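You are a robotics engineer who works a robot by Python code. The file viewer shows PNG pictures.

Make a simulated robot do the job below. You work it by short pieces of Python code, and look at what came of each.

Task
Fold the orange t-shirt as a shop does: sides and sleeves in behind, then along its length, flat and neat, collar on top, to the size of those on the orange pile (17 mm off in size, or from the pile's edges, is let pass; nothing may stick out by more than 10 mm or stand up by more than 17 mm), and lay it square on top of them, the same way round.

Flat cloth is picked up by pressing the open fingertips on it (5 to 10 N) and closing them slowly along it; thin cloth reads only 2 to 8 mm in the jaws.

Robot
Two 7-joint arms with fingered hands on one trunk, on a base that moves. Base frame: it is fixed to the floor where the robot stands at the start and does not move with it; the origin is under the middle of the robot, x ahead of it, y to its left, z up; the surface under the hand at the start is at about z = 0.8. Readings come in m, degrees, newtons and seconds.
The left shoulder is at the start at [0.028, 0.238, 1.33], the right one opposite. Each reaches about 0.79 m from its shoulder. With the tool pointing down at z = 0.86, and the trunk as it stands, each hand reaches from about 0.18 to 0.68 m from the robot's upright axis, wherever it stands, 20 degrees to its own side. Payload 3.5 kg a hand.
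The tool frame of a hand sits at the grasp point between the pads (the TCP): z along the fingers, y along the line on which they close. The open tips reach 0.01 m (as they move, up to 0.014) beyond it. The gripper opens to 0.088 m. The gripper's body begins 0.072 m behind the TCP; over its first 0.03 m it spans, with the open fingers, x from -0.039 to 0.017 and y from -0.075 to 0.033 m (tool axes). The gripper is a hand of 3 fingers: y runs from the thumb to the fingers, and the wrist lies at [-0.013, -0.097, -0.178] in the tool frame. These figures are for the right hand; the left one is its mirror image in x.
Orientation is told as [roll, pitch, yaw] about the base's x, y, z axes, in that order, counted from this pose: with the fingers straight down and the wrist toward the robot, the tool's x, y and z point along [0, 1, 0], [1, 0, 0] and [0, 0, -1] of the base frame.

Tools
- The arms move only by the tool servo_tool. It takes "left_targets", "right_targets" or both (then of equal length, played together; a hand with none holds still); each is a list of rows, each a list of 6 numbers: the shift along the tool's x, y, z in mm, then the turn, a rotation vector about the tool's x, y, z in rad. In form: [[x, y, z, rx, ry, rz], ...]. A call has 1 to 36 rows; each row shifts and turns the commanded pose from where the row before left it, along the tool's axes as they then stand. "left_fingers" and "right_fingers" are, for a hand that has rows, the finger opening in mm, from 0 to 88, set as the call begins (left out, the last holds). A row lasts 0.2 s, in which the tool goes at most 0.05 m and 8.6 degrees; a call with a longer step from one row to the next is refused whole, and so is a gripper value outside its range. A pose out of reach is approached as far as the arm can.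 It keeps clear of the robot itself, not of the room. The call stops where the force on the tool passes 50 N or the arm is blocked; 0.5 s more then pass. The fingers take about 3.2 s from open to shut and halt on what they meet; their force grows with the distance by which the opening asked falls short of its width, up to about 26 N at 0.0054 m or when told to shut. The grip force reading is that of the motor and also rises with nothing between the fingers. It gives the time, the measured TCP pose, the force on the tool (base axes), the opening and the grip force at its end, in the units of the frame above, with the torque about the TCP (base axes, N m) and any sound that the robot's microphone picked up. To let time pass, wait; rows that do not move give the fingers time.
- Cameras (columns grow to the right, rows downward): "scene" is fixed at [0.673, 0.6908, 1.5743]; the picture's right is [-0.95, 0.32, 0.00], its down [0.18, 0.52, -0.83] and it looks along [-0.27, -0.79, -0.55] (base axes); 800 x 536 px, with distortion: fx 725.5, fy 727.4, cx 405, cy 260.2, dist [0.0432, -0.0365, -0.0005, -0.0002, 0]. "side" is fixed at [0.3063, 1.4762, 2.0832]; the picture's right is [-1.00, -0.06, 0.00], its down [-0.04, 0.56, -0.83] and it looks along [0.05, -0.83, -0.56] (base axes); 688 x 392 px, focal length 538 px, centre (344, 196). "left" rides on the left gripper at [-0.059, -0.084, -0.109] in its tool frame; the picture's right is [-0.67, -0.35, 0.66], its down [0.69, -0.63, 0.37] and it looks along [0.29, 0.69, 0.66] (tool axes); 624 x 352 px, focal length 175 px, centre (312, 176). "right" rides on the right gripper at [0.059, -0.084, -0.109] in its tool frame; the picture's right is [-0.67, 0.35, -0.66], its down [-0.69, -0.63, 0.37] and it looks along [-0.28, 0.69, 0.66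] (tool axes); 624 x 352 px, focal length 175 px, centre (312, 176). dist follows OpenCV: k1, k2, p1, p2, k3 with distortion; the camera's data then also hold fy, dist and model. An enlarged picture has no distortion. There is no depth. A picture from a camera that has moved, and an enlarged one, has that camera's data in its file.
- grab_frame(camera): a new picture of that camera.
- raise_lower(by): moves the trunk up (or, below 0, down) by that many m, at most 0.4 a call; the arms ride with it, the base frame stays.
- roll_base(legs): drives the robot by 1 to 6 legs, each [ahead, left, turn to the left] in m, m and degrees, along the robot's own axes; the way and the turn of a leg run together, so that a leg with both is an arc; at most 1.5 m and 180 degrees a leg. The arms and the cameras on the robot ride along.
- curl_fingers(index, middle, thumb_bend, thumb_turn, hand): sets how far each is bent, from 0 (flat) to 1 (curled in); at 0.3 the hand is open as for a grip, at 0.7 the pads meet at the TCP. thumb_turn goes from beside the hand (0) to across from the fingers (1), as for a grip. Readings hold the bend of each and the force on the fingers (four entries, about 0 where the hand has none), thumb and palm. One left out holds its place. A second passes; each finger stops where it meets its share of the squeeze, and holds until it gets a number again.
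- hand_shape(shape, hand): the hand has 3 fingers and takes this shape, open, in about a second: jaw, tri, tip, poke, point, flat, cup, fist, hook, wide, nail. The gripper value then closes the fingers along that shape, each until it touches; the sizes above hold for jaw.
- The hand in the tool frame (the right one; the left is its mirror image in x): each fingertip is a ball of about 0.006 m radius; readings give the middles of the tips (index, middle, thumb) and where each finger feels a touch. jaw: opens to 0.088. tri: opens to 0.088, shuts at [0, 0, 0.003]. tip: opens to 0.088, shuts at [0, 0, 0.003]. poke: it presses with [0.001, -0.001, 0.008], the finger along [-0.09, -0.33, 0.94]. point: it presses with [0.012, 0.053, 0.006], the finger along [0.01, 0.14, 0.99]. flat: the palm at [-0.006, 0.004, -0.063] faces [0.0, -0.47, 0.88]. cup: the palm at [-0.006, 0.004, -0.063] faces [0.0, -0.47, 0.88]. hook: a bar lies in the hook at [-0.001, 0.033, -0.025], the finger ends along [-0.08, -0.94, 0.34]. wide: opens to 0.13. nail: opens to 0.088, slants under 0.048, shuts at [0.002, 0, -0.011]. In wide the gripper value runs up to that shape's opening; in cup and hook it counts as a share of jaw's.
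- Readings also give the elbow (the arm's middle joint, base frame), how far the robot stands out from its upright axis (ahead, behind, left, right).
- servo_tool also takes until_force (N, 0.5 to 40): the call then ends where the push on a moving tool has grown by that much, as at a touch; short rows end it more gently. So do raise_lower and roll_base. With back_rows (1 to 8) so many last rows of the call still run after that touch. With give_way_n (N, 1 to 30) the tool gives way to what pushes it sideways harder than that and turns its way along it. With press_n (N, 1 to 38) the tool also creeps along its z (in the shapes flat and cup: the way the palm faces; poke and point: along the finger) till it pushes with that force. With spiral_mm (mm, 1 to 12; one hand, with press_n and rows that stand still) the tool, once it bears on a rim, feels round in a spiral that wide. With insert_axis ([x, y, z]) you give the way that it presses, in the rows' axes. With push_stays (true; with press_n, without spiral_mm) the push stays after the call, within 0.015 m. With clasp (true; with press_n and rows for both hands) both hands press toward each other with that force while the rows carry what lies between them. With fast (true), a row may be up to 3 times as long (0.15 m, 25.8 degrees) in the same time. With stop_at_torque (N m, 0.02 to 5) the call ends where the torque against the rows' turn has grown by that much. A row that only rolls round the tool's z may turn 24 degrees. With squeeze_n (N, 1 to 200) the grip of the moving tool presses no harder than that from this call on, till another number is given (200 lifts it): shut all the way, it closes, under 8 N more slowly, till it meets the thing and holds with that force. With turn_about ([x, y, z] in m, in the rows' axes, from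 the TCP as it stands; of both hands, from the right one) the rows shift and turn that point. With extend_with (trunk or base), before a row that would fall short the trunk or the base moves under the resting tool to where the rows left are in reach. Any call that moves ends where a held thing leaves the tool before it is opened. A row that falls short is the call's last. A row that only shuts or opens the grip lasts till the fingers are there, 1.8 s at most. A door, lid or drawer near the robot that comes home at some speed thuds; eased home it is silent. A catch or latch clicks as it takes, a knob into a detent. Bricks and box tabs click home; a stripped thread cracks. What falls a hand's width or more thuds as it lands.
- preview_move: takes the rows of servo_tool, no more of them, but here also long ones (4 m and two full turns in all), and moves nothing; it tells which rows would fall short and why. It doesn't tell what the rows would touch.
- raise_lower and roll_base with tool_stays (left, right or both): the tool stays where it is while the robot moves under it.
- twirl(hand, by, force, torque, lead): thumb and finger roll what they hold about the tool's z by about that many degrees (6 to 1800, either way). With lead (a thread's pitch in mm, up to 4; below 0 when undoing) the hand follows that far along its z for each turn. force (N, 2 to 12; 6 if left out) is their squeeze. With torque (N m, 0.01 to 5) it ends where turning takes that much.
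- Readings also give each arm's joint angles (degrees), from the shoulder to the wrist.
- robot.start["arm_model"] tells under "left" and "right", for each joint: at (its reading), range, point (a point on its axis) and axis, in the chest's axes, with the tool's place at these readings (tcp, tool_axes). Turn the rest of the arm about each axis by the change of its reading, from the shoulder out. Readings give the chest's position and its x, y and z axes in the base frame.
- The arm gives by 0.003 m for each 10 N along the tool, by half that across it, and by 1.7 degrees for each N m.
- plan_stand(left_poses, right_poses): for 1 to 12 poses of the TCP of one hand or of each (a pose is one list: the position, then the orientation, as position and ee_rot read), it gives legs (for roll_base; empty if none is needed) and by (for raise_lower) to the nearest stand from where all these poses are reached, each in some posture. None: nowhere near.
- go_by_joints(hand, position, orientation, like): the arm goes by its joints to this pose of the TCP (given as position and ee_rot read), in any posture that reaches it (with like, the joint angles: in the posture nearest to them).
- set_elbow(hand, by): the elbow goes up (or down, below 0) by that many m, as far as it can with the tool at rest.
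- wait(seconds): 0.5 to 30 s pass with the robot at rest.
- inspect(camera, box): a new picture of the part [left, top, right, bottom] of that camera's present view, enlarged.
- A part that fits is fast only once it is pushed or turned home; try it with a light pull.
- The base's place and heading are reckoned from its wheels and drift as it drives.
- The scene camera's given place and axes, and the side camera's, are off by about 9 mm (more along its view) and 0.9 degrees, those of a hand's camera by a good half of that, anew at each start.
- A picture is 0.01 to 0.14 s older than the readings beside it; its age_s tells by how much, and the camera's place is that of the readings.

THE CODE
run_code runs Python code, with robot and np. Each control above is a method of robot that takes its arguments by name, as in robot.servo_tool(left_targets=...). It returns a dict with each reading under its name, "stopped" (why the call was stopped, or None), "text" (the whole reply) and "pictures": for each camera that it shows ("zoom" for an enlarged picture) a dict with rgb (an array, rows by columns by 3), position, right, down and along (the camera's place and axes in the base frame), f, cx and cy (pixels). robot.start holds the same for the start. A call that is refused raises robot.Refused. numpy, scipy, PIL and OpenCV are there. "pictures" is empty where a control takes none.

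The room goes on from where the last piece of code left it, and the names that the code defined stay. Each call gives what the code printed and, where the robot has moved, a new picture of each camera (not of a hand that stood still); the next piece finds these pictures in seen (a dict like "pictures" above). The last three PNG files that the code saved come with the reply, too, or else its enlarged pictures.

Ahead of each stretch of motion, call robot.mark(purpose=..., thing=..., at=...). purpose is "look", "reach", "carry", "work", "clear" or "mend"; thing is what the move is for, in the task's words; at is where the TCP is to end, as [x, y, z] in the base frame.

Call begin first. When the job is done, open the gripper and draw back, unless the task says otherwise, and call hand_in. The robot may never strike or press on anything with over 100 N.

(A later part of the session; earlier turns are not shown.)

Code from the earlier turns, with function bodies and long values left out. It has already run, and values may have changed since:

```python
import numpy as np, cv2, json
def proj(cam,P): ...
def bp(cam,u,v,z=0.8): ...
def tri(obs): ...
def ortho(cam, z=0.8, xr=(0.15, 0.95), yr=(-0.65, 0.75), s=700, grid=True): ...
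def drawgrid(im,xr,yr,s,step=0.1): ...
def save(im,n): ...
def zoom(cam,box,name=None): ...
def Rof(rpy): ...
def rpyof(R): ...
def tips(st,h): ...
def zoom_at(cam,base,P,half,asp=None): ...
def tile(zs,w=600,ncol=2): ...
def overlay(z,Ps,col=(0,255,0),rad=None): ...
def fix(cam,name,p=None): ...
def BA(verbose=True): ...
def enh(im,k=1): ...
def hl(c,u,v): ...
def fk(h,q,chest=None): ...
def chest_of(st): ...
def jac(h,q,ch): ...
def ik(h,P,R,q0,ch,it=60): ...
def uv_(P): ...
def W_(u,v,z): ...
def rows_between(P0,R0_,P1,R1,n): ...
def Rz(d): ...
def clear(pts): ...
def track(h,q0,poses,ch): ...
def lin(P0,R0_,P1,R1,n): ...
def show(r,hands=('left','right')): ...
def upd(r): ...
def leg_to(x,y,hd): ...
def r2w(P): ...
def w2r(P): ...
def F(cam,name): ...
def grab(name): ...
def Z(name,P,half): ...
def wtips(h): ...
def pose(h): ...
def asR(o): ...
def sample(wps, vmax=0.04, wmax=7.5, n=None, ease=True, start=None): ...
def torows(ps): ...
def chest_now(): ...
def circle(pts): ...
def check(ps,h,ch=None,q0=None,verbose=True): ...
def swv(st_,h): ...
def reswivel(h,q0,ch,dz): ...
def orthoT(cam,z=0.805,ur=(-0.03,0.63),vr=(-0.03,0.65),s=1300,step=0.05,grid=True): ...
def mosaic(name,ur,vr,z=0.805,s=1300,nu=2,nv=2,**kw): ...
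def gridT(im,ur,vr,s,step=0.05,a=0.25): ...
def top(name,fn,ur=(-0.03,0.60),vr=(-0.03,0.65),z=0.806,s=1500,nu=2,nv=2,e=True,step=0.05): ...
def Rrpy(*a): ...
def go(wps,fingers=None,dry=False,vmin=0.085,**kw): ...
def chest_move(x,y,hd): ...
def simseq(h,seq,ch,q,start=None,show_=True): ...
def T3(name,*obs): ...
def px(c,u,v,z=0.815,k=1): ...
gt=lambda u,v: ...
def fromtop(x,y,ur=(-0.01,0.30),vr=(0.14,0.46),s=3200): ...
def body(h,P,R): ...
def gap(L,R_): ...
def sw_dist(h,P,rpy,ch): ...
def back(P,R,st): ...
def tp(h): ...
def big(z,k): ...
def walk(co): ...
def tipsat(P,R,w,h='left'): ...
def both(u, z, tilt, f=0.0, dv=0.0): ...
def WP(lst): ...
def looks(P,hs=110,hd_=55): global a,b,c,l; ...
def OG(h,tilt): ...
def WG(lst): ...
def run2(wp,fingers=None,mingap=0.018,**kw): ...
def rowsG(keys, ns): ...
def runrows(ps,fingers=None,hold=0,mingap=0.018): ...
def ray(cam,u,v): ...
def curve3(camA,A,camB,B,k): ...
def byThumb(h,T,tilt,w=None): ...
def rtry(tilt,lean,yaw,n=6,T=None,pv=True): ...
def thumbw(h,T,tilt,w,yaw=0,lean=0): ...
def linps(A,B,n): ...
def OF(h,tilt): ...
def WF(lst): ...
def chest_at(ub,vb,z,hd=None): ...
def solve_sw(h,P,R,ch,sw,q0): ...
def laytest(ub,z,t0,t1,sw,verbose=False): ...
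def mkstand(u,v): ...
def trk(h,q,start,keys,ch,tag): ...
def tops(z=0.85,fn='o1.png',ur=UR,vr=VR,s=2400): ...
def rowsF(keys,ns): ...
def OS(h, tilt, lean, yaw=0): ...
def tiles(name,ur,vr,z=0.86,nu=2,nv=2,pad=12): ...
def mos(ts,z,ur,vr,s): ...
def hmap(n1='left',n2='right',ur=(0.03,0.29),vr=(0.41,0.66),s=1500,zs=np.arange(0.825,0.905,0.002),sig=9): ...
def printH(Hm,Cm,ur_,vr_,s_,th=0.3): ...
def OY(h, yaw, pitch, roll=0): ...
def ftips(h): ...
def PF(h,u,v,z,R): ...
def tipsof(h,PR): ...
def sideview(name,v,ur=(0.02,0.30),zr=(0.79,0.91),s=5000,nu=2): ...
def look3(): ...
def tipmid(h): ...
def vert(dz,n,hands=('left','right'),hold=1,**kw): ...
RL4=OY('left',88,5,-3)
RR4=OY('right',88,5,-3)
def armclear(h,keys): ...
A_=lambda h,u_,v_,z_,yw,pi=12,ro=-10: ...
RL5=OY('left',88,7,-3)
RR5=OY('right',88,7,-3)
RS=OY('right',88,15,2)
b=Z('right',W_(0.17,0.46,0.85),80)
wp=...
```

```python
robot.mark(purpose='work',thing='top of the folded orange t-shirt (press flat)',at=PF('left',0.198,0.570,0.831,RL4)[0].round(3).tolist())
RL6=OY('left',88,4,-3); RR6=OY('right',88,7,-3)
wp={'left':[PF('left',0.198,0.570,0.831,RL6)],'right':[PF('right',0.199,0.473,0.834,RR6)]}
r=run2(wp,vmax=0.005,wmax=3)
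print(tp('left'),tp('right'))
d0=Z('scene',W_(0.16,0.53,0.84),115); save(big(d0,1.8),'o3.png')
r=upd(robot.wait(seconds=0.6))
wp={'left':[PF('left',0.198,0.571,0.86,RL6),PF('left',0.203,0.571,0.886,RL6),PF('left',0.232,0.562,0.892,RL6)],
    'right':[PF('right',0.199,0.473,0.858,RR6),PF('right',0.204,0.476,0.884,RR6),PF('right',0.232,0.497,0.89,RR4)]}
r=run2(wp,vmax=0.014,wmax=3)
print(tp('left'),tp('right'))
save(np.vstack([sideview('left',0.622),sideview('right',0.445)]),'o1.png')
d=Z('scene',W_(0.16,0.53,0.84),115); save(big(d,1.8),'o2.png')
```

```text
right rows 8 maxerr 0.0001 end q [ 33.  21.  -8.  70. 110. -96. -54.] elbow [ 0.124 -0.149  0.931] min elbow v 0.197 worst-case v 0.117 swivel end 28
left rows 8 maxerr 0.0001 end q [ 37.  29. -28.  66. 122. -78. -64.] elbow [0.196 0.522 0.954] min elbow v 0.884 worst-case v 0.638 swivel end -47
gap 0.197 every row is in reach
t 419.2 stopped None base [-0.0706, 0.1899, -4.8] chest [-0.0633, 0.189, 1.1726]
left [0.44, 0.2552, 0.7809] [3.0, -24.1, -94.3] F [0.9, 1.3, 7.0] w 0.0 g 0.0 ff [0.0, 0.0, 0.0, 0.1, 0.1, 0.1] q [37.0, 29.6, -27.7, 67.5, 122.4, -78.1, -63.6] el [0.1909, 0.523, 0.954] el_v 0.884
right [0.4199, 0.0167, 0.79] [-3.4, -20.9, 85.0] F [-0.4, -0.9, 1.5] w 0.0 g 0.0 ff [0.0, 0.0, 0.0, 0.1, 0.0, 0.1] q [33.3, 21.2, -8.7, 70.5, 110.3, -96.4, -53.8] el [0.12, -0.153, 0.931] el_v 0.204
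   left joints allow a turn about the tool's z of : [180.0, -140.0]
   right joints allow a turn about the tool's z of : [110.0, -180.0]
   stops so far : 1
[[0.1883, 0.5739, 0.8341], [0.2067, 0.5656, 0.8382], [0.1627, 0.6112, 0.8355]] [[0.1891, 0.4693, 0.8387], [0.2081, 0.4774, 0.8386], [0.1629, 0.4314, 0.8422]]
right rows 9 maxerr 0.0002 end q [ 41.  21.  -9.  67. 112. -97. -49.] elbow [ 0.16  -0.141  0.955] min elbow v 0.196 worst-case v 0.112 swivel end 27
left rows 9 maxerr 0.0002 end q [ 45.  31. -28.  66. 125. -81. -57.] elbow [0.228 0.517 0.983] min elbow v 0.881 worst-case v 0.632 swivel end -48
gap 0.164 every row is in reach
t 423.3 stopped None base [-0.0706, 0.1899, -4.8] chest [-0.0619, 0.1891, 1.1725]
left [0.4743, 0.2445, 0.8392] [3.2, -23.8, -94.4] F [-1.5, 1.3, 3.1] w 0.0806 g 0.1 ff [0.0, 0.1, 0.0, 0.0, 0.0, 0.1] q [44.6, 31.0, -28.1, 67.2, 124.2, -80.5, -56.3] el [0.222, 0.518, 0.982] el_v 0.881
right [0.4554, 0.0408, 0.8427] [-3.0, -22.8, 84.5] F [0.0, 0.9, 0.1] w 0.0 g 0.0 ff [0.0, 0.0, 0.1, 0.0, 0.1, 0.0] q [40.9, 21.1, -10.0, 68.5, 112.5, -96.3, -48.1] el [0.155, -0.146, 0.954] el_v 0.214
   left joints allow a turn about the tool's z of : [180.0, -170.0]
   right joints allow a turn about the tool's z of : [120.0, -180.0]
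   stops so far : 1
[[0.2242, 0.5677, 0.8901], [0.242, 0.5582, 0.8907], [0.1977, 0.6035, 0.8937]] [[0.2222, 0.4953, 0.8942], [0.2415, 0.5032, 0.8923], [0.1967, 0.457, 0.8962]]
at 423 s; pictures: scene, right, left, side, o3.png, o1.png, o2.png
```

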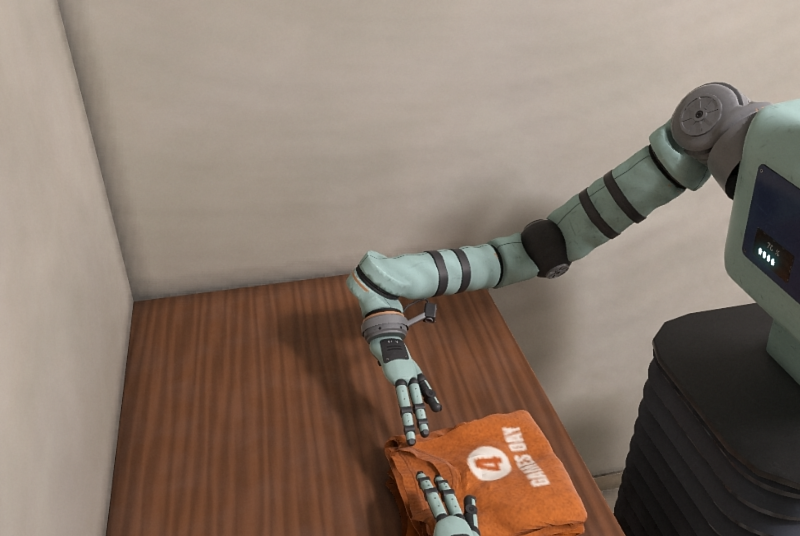

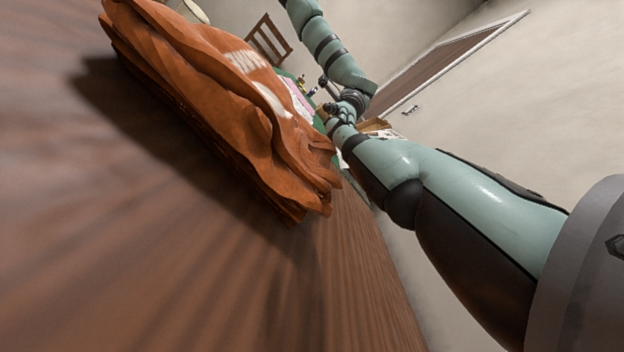

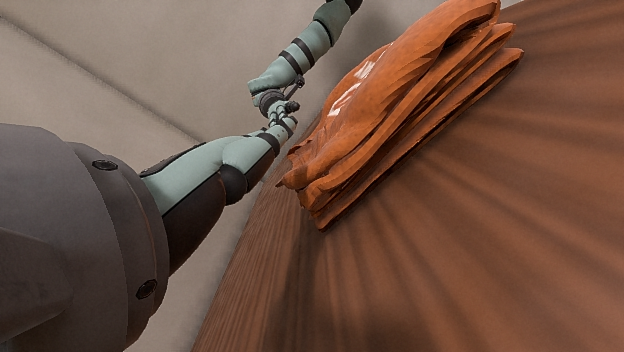

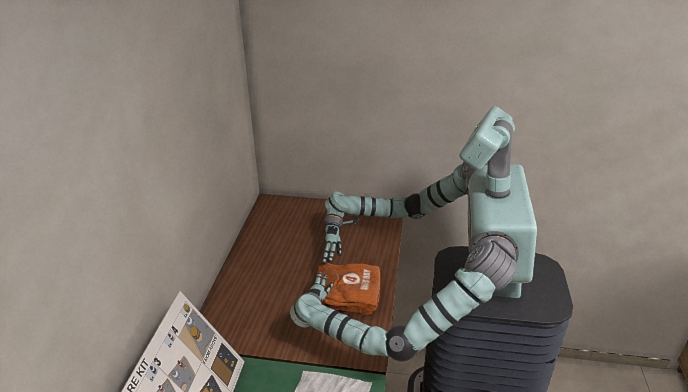

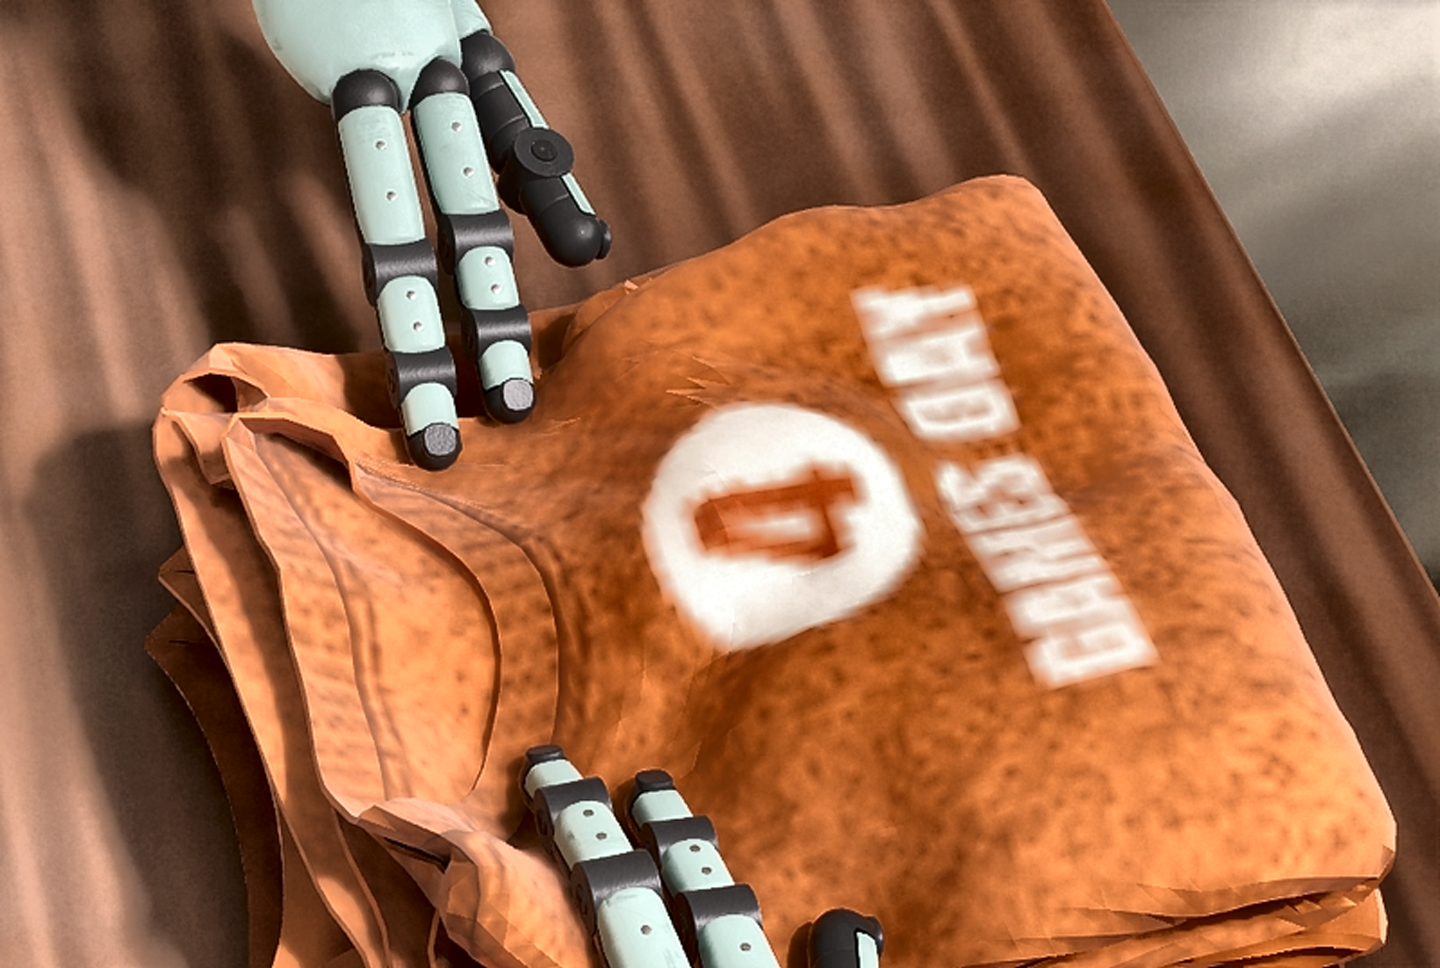

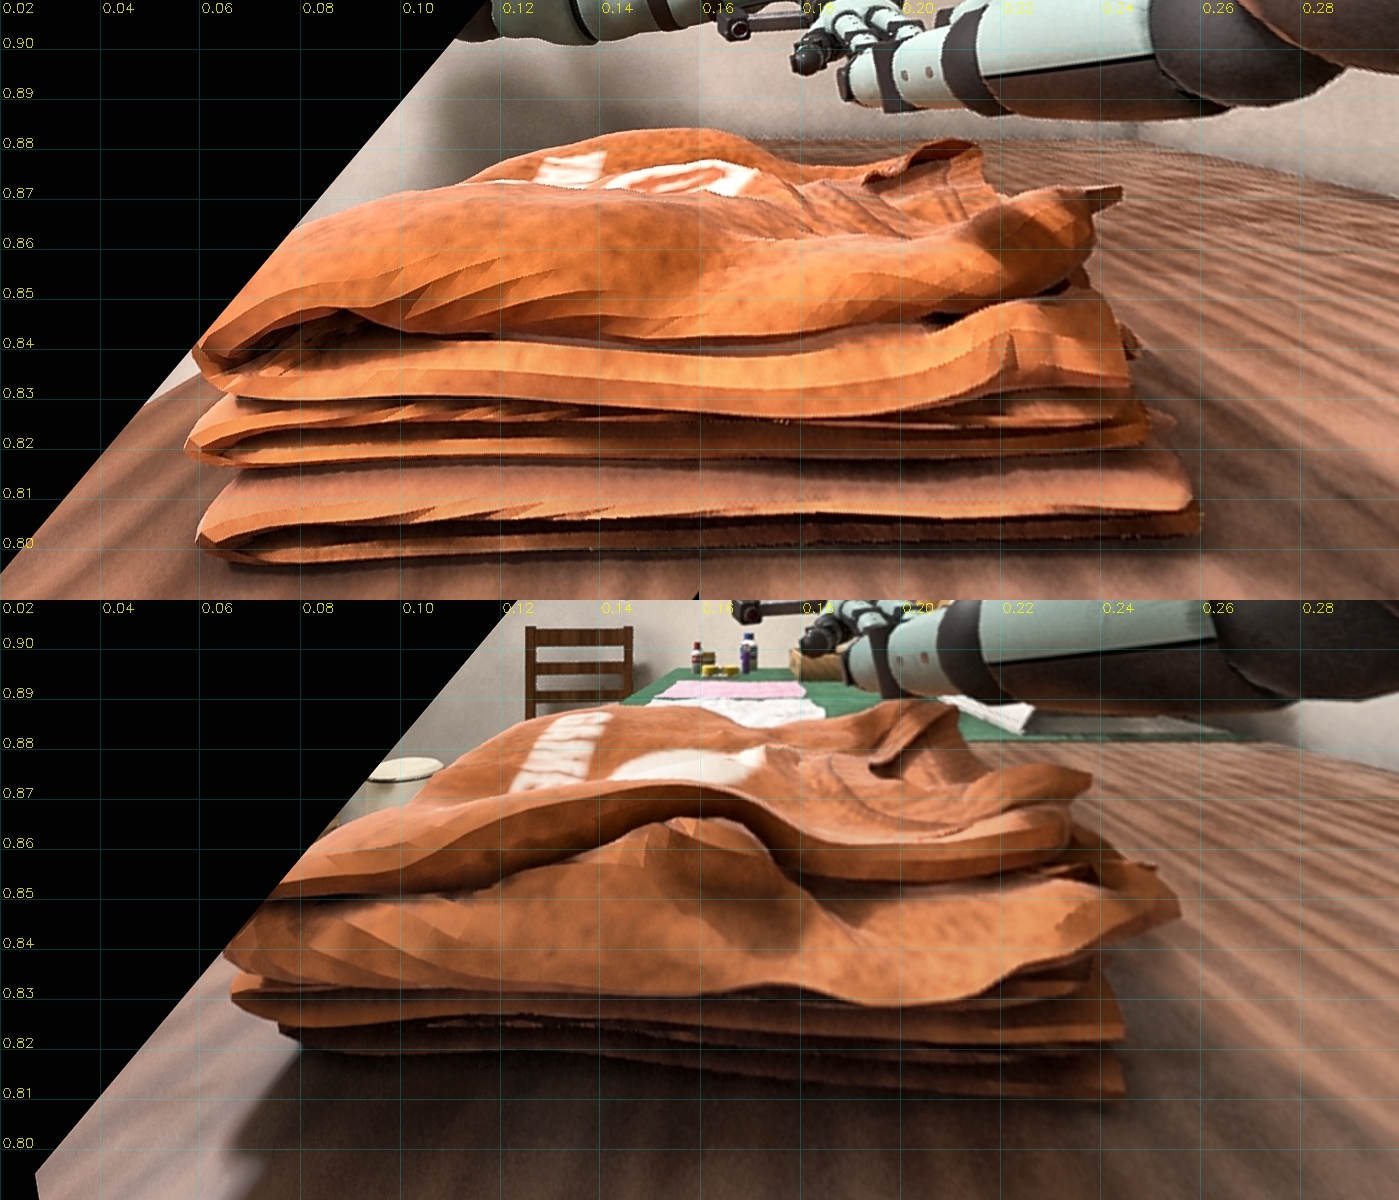

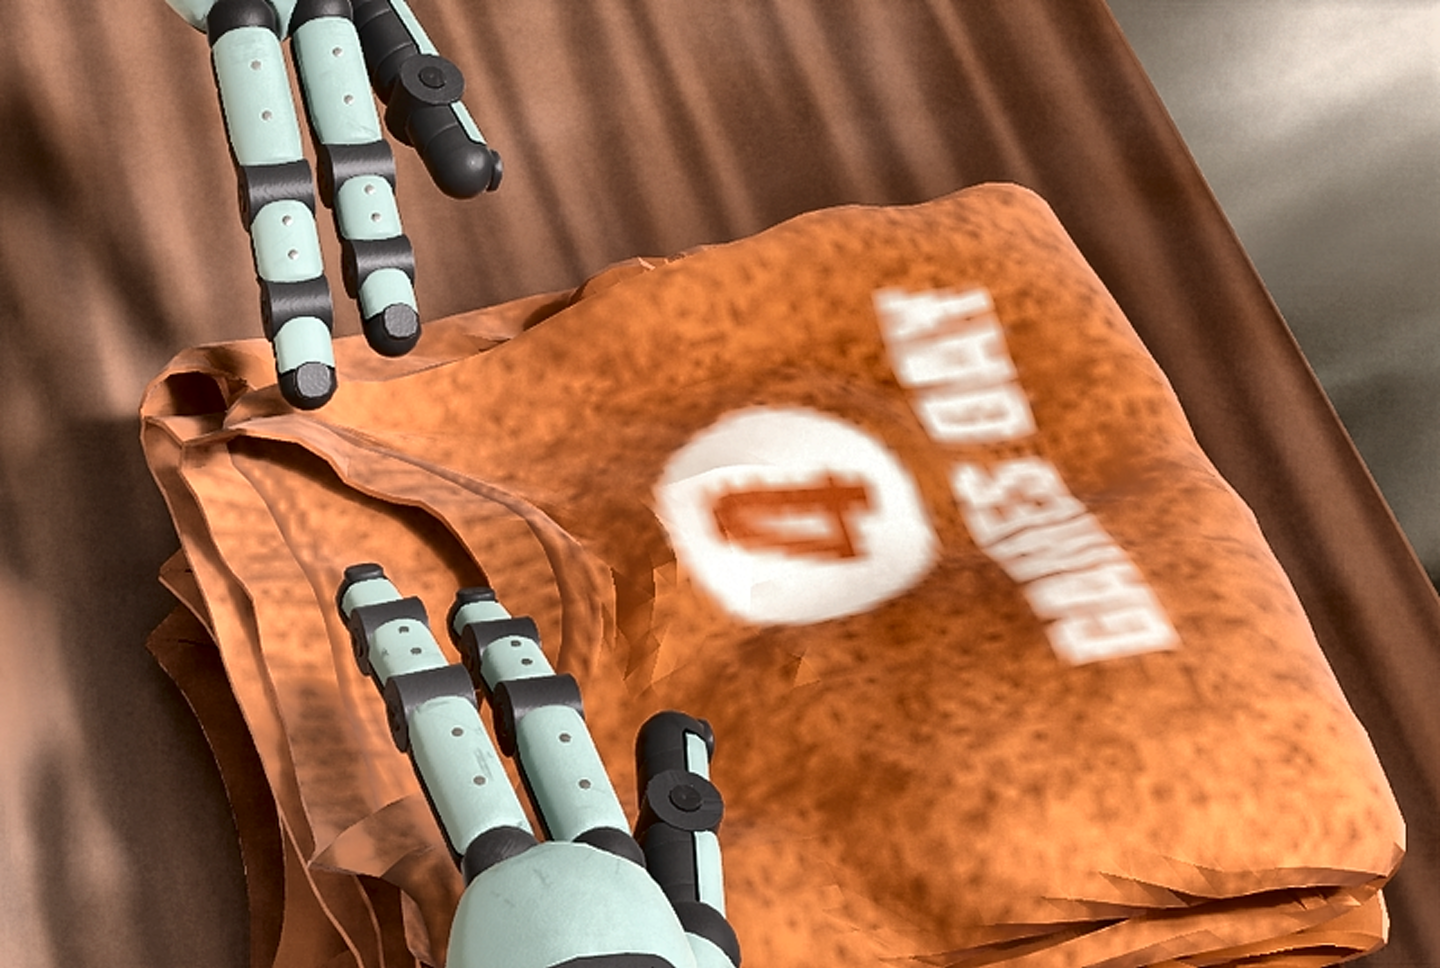

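```python
robot.mark(purpose='work',thing='shoulders and collar of the folded orange t-shirt (press flat)',at=PF('left',0.243,0.563,0.828,RL6)[0].round(3).tolist())
RR7=OY('right',88,4,-3)
wp={'left':[PF('left',0.238,0.562,0.876,RL6),PF('left',0.242,0.563,0.856,RL6),PF('left',0.243,0.563,0.829,RL6)],
    'right':[PF('right',0.243,0.498,0.873,RR7),PF('right',0.247,0.501,0.853,RR7),PF('right',0.248,0.501,0.827,RR7)]}
r=run2(wp,vmax=0.007,wmax=3)
print(tp('left'),tp('right'))
d0=Z('scene',W_(0.16,0.53,0.84),115); save(big(d0,1.8),'o3.png')
wp={'left':[PF('left',0.243,0.563,0.858,RL6),PF('left',0.238,0.564,0.886,RL6),PF('left',0.19,0.562,0.897,RL6),PF('left',0.135,0.556,0.892,RL6)],
    'right':[PF('right',0.248,0.501,0.856,RR7),PF('right',0.243,0.501,0.884,RR7),PF('right',0.2,0.502,0.895,RR7),PF('right',0.148,0.503,0.89,RR7)]}
r=run2(wp,vmax=0.02,wmax=3)
print(tp('left'),tp('right'))
save(np.vstack([sideview('left',0.622),sideview('right',0.445)]),'o1.png')
d=Z('scene',W_(0.16,0.53,0.84),115); save(big(d,1.8),'o2.png')
```

```text
right rows 12 maxerr 0.0002 end q [ 46.  16.  -7.  46. 110. -93. -67.] elbow [ 0.181 -0.114  0.963] min elbow v 0.219 worst-case v 0.144 swivel end 23
left rows 12 maxerr 0.0002 end q [ 47.  24. -27.  48. 125. -82. -71.] elbow [0.236 0.48  0.976] min elbow v 0.845 worst-case v 0.648 swivel end -44
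gap 0.161 every row is in reach
t 426.2 stopped None base [-0.0706, 0.1899, -4.8] chest [-0.063, 0.1891, 1.1726]
left [0.4851, 0.2442, 0.7797] [3.3, -24.2, -94.4] F [1.2, 0.2, 8.6] w 0.0 g 0.1 ff [0.1, 0.0, 0.0, 0.0, 0.0, 0.0] q [46.6, 23.9, -26.2, 49.1, 124.6, -82.4, -69.9] el [0.229, 0.481, 0.975] el_v 0.845
right [0.4724, 0.0436, 0.7795] [-3.5, -24.5, 84.7] F [1.0, 0.9, 4.6] w 0.0 g 0.0 ff [0.0, 0.0, 0.0, 0.1, 0.1, 0.1] q [45.4, 15.8, -7.4, 46.9, 110.6, -93.0, -66.6] el [0.175, -0.117, 0.962] el_v 0.245
   left joints allow a turn about the tool's z of : [20.0, -170.0]
   right joints allow a turn about the tool's z of : [110.0, -20.0]
   stops so far : 1
[[0.2347, 0.5668, 0.8323], [0.2539, 0.5585, 0.833], [0.2084, 0.6045, 0.8344]] [[0.2373, 0.4985, 0.8338], [0.2581, 0.5062, 0.8327], [0.213, 0.4596, 0.8335]]
right rows 11 maxerr 0.0001 end q [ 26.  23. -11.  92. 110. -94. -41.] elbow [ 0.085 -0.162  0.915] min elbow v 0.192 worst-case v 0.091 swivel end 29
left rows 11 maxerr 0.0001 end q [ 29.  38. -28.  95. 116. -73. -47.] elbow [0.159 0.572 0.954] min elbow v 0.848 worst-case v 0.583 swivel end -51
gap 0.152 every row is in reach
t 430.2 stopped None base [-0.0706, 0.1899, -4.8] chest [-0.0629, 0.1892, 1.1722]
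left [0.3763, 0.2473, 0.8381] [3.4, -23.6, -94.5] F [2.7, -1.0, 3.8] w 0.0 g 0.1 ff [0.0, 0.0, 0.1, 0.1, 0.0, 0.1] q [28.8, 37.7, -27.9, 95.9, 115.4, -72.7, -46.7] el [0.153, 0.571, 0.952] el_v 0.928
right [0.3718, 0.0546, 0.8411] [-3.3, -23.5, 84.4] F [0.5, 0.2, 0.2] w 0.0 g 0.2 ff [0.0, 0.0, 0.0, 0.1, 0.0, 0.0] q [25.4, 22.6, -10.7, 93.3, 109.6, -94.4, -39.4] el [0.08, -0.163, 0.913] el_v 0.191
   left joints allow a turn about the tool's z of : [200.0, -130.0]
   right joints allow a turn about the tool's z of : [100.0, -200.0]
   stops so far : 1
[[0.125, 0.5608, 0.8888], [0.1449, 0.5524, 0.8891], [0.0996, 0.5977, 0.8924]] [[0.1377, 0.5006, 0.8915], [0.1568, 0.5091, 0.8912], [0.1131, 0.4637, 0.8956]]
at 430 s; pictures: scene, right, left, side, o3.png, o1.png, o2.png
```

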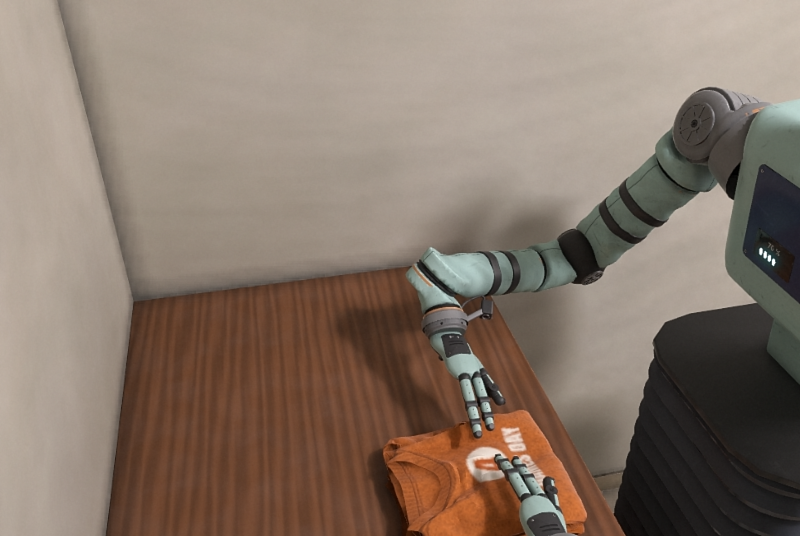

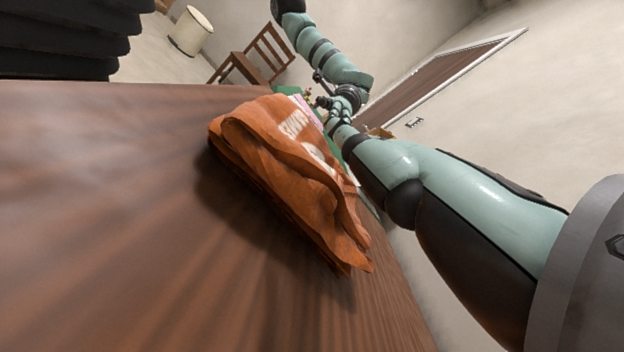

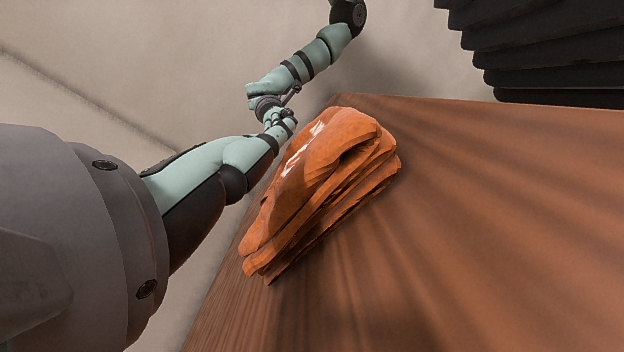

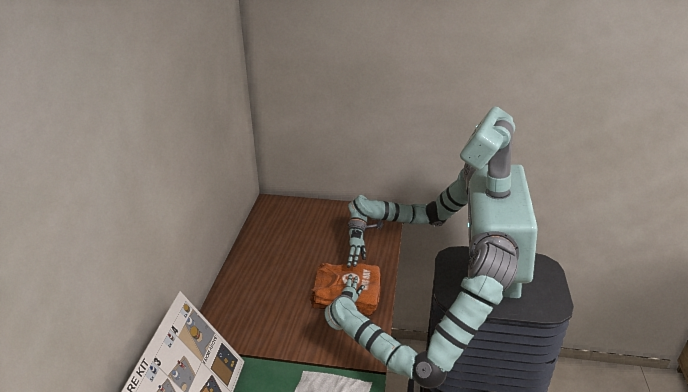

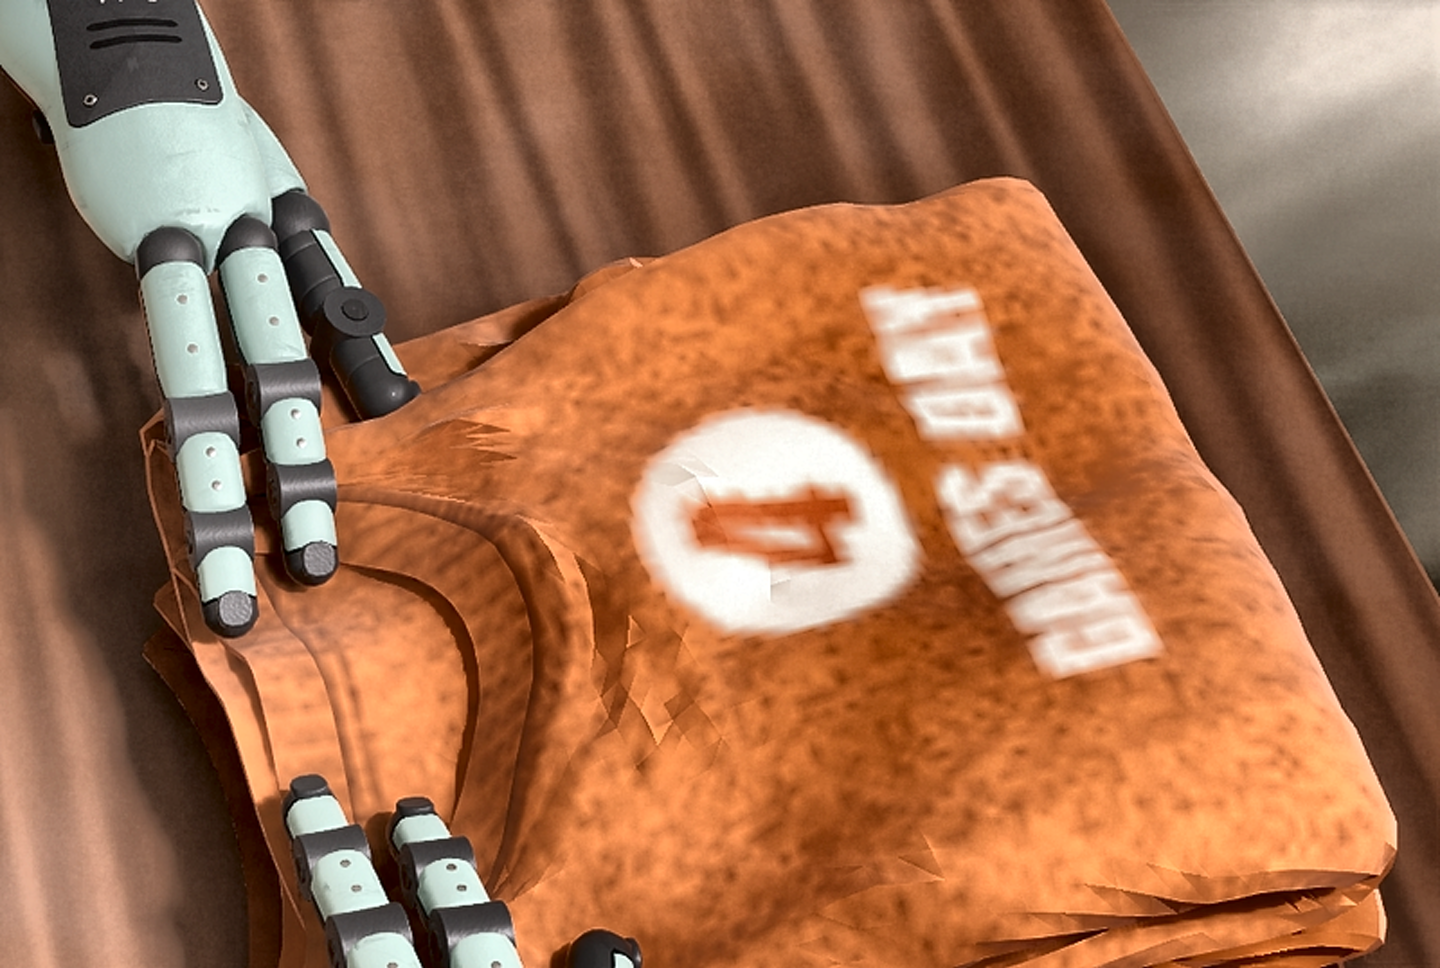

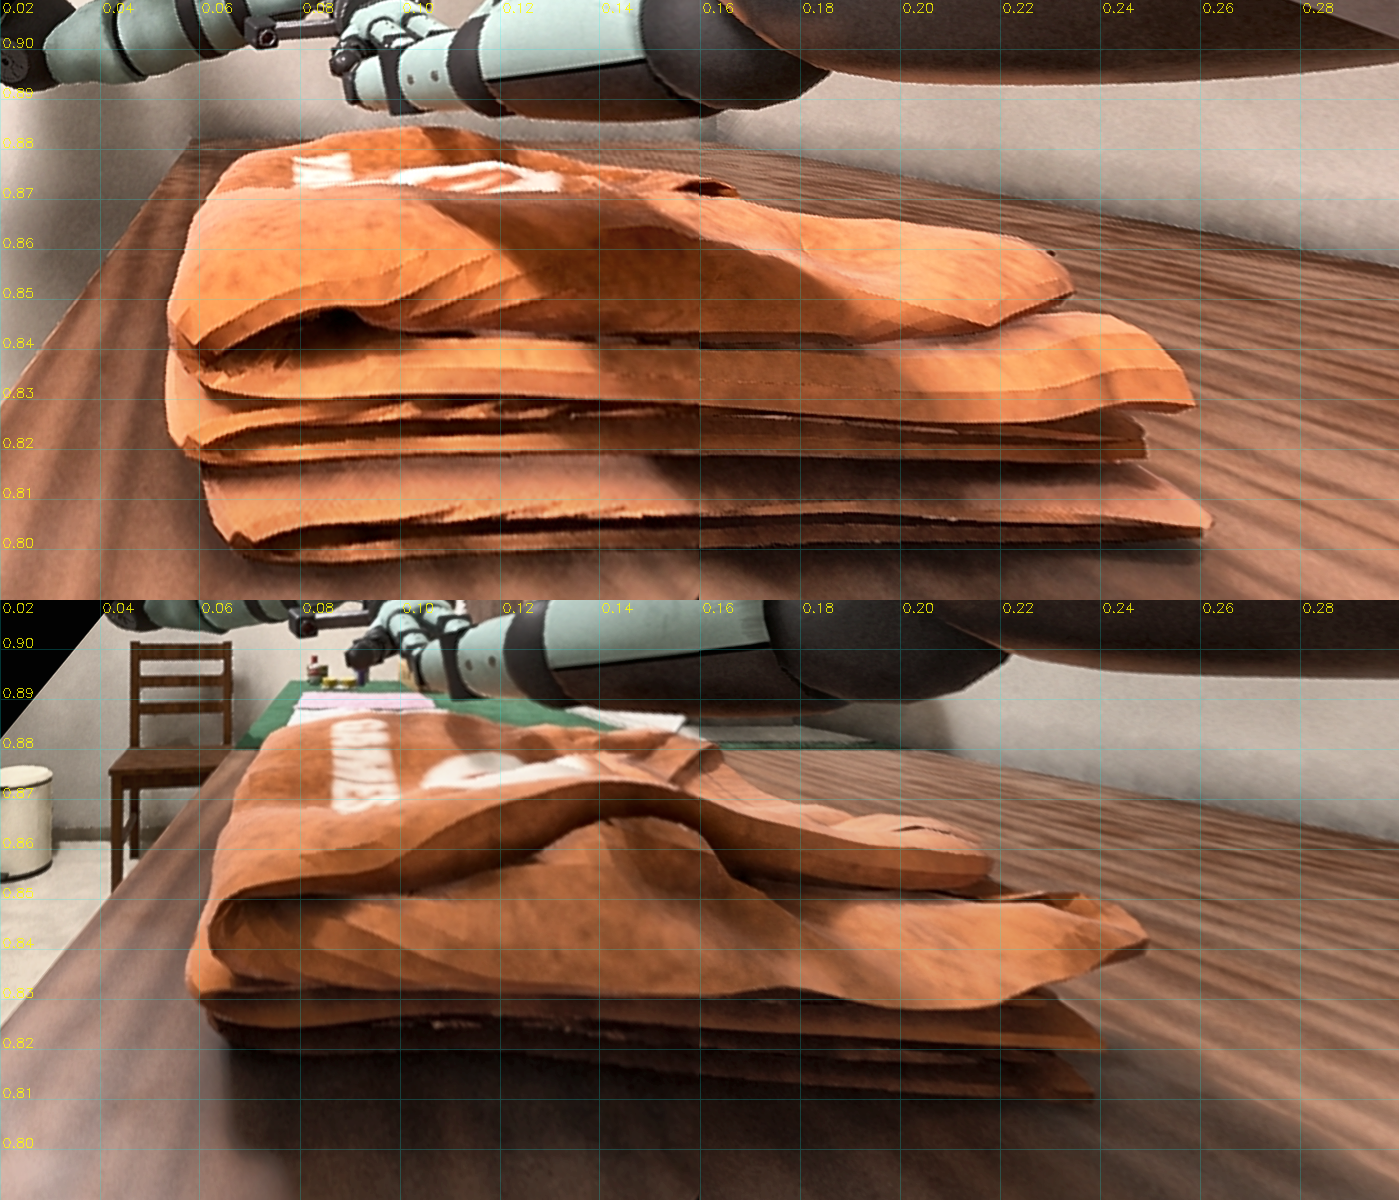

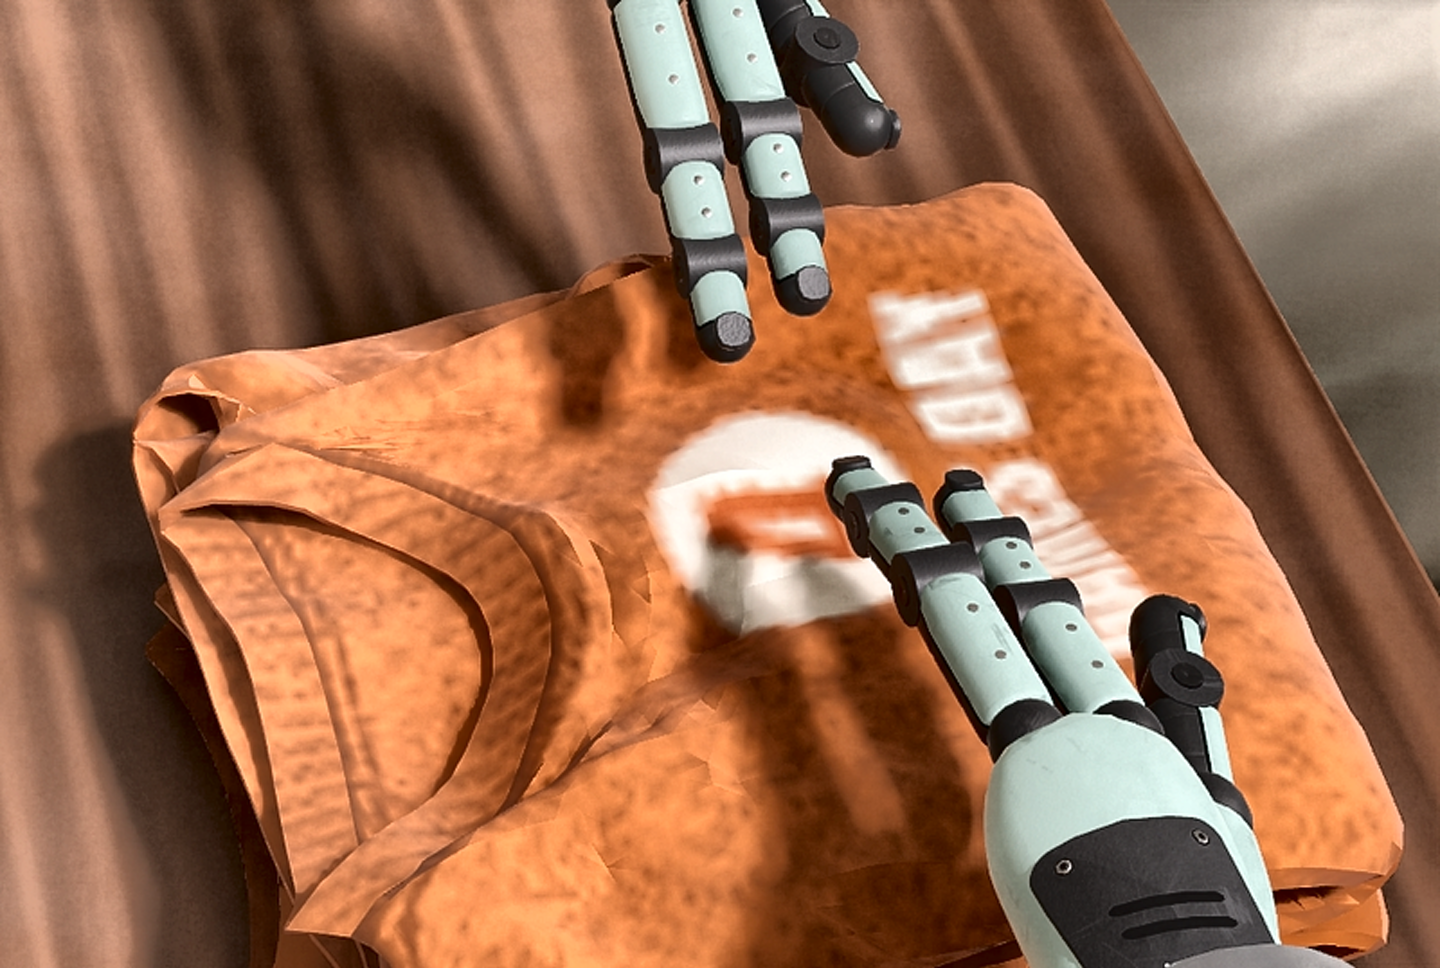

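```python
robot.mark(purpose='work',thing='chest of the folded orange t-shirt (press flat)',at=PF('left',0.132,0.556,0.83,RL6)[0].round(3).tolist())
wp={'left':[PF('left',0.130,0.557,0.874,RL6),PF('left',0.131,0.556,0.852,RL6),PF('left',0.132,0.555,0.831,RL6)],
    'right':[PF('right',0.148,0.498,0.872,RR7),PF('right',0.149,0.505,0.850,RR7),PF('right',0.150,0.507,0.829,RR7)]}
r=run2(wp,vmax=0.007,wmax=3)
print(tp('left'),tp('right'))
d0=Z('scene',W_(0.16,0.53,0.84),115); save(big(d0,1.8),'o3.png')
wp={'left':[PF('left',0.132,0.556,0.86,RL6),PF('left',0.136,0.566,0.89,RL5),PF('left',0.17,0.64,0.915,OY('left',80,20,-5))],
    'right':[PF('right',0.150,0.506,0.858,RR7),PF('right',0.153,0.496,0.888,RR5),PF('right',0.17,0.425,0.915,OY('right',80,20,-5))]}
r=run2(wp,vmax=0.022,wmax=5)
print(tp('left'),tp('right'))
save(np.vstack([sideview('left',0.622),sideview('right',0.445)]),'o1.png')
tops(0.845,'o2.png')
```

```text
right rows 11 maxerr 0.0001 end q [ 24.  18. -10.  82. 107. -93. -52.] elbow [ 0.08  -0.137  0.903] min elbow v 0.194 worst-case v 0.091 swivel end 25
left rows 11 maxerr 0.0001 end q [ 26.  32. -28.  86. 115. -72. -57.] elbow [0.145 0.552 0.932] min elbow v 0.908 worst-case v 0.583 swivel end -48
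gap 0.147 every row is in reach
t 432.8 stopped None base [-0.0706, 0.1899, -4.8] chest [-0.0643, 0.1894, 1.1724]
left [0.3733, 0.2458, 0.7828] [3.2, -24.3, -94.5] F [-0.2, -1.0, 10.2] w 0.0 g 0.0 ff [0.0, 0.1, 0.0, 0.1, 0.0, 0.1] q [26.3, 32.7, -28.3, 86.9, 115.2, -72.3, -56.9] el [0.141, 0.552, 0.933] el_v 0.908
right [0.3741, 0.0584, 0.782] [-3.4, -24.5, 84.4] F [-0.5, -1.3, 5.3] w 0.0806 g 0.1 ff [0.1, 0.0, 0.0, 0.0, 0.0, 0.0] q [24.0, 17.4, -9.4, 82.4, 106.8, -92.8, -51.7] el [0.074, -0.138, 0.902] el_v 0.215
   left joints allow a turn about the tool's z of : [200.0, -110.0]
   right joints allow a turn about the tool's z of : [80.0, -190.0]
   stops so far : 1
[[0.1229, 0.5583, 0.8349], [0.1415, 0.5504, 0.8367], [0.0982, 0.5966, 0.8377]] [[0.1395, 0.5042, 0.8346], [0.1594, 0.5118, 0.8359], [0.1137, 0.4663, 0.8363]]
right rows 10 maxerr 0.0001 end q [  29.   37.  -10.  102.  108. -100.  -22.] elbow [ 0.091 -0.224  0.956] min elbow v 0.131 worst-case v 0.052 swivel end 41
left rows 10 maxerr 0.0001 end q [ 35.  53. -27. 101. 113. -77. -31.] elbow [0.173 0.627 1.018] min elbow v 0.912 worst-case v 0.583 swivel end -63
gap 0.147 every row is in reach
t 435.9 stopped None base [-0.0706, 0.1899, -4.8] chest [-0.0629, 0.1892, 1.1724]
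left [0.4102, 0.3392, 0.8839] [5.1, -7.5, -87.5] F [0.3, -0.2, 1.6] w 0.0 g 0.2 ff [0.1, 0.0, 0.0, 0.1, 0.0, 0.0] q [34.4, 53.7, -27.7, 102.3, 112.3, -76.7, -30.4] el [0.169, 0.628, 1.02] el_v 0.986
right [0.3772, -0.0341, 0.8873] [-4.6, -7.4, 77.7] F [-1.4, -0.6, 0.3] w 0.0 g 0.1 ff [0.0, 0.1, 0.1, 0.1, 0.1, 0.0] q [28.9, 36.9, -9.8, 102.4, 108.3, -100.8, -21.6] el [0.088, -0.227, 0.956] el_v 0.128
   left joints allow a turn about the tool's z of : [210.0, -160.0]
   right joints allow a turn about the tool's z of : [130.0, -220.0]
   stops so far : 1
[[0.1602, 0.6415, 0.9157], [0.1809, 0.6385, 0.9101], [0.1308, 0.6735, 0.9262]] [[0.1604, 0.4211, 0.9121], [0.1798, 0.4309, 0.9158], [0.1297, 0.3931, 0.9303]]
at 436 s; pictures: scene, right, left, side, o3.png, o1.png, o2.png
```

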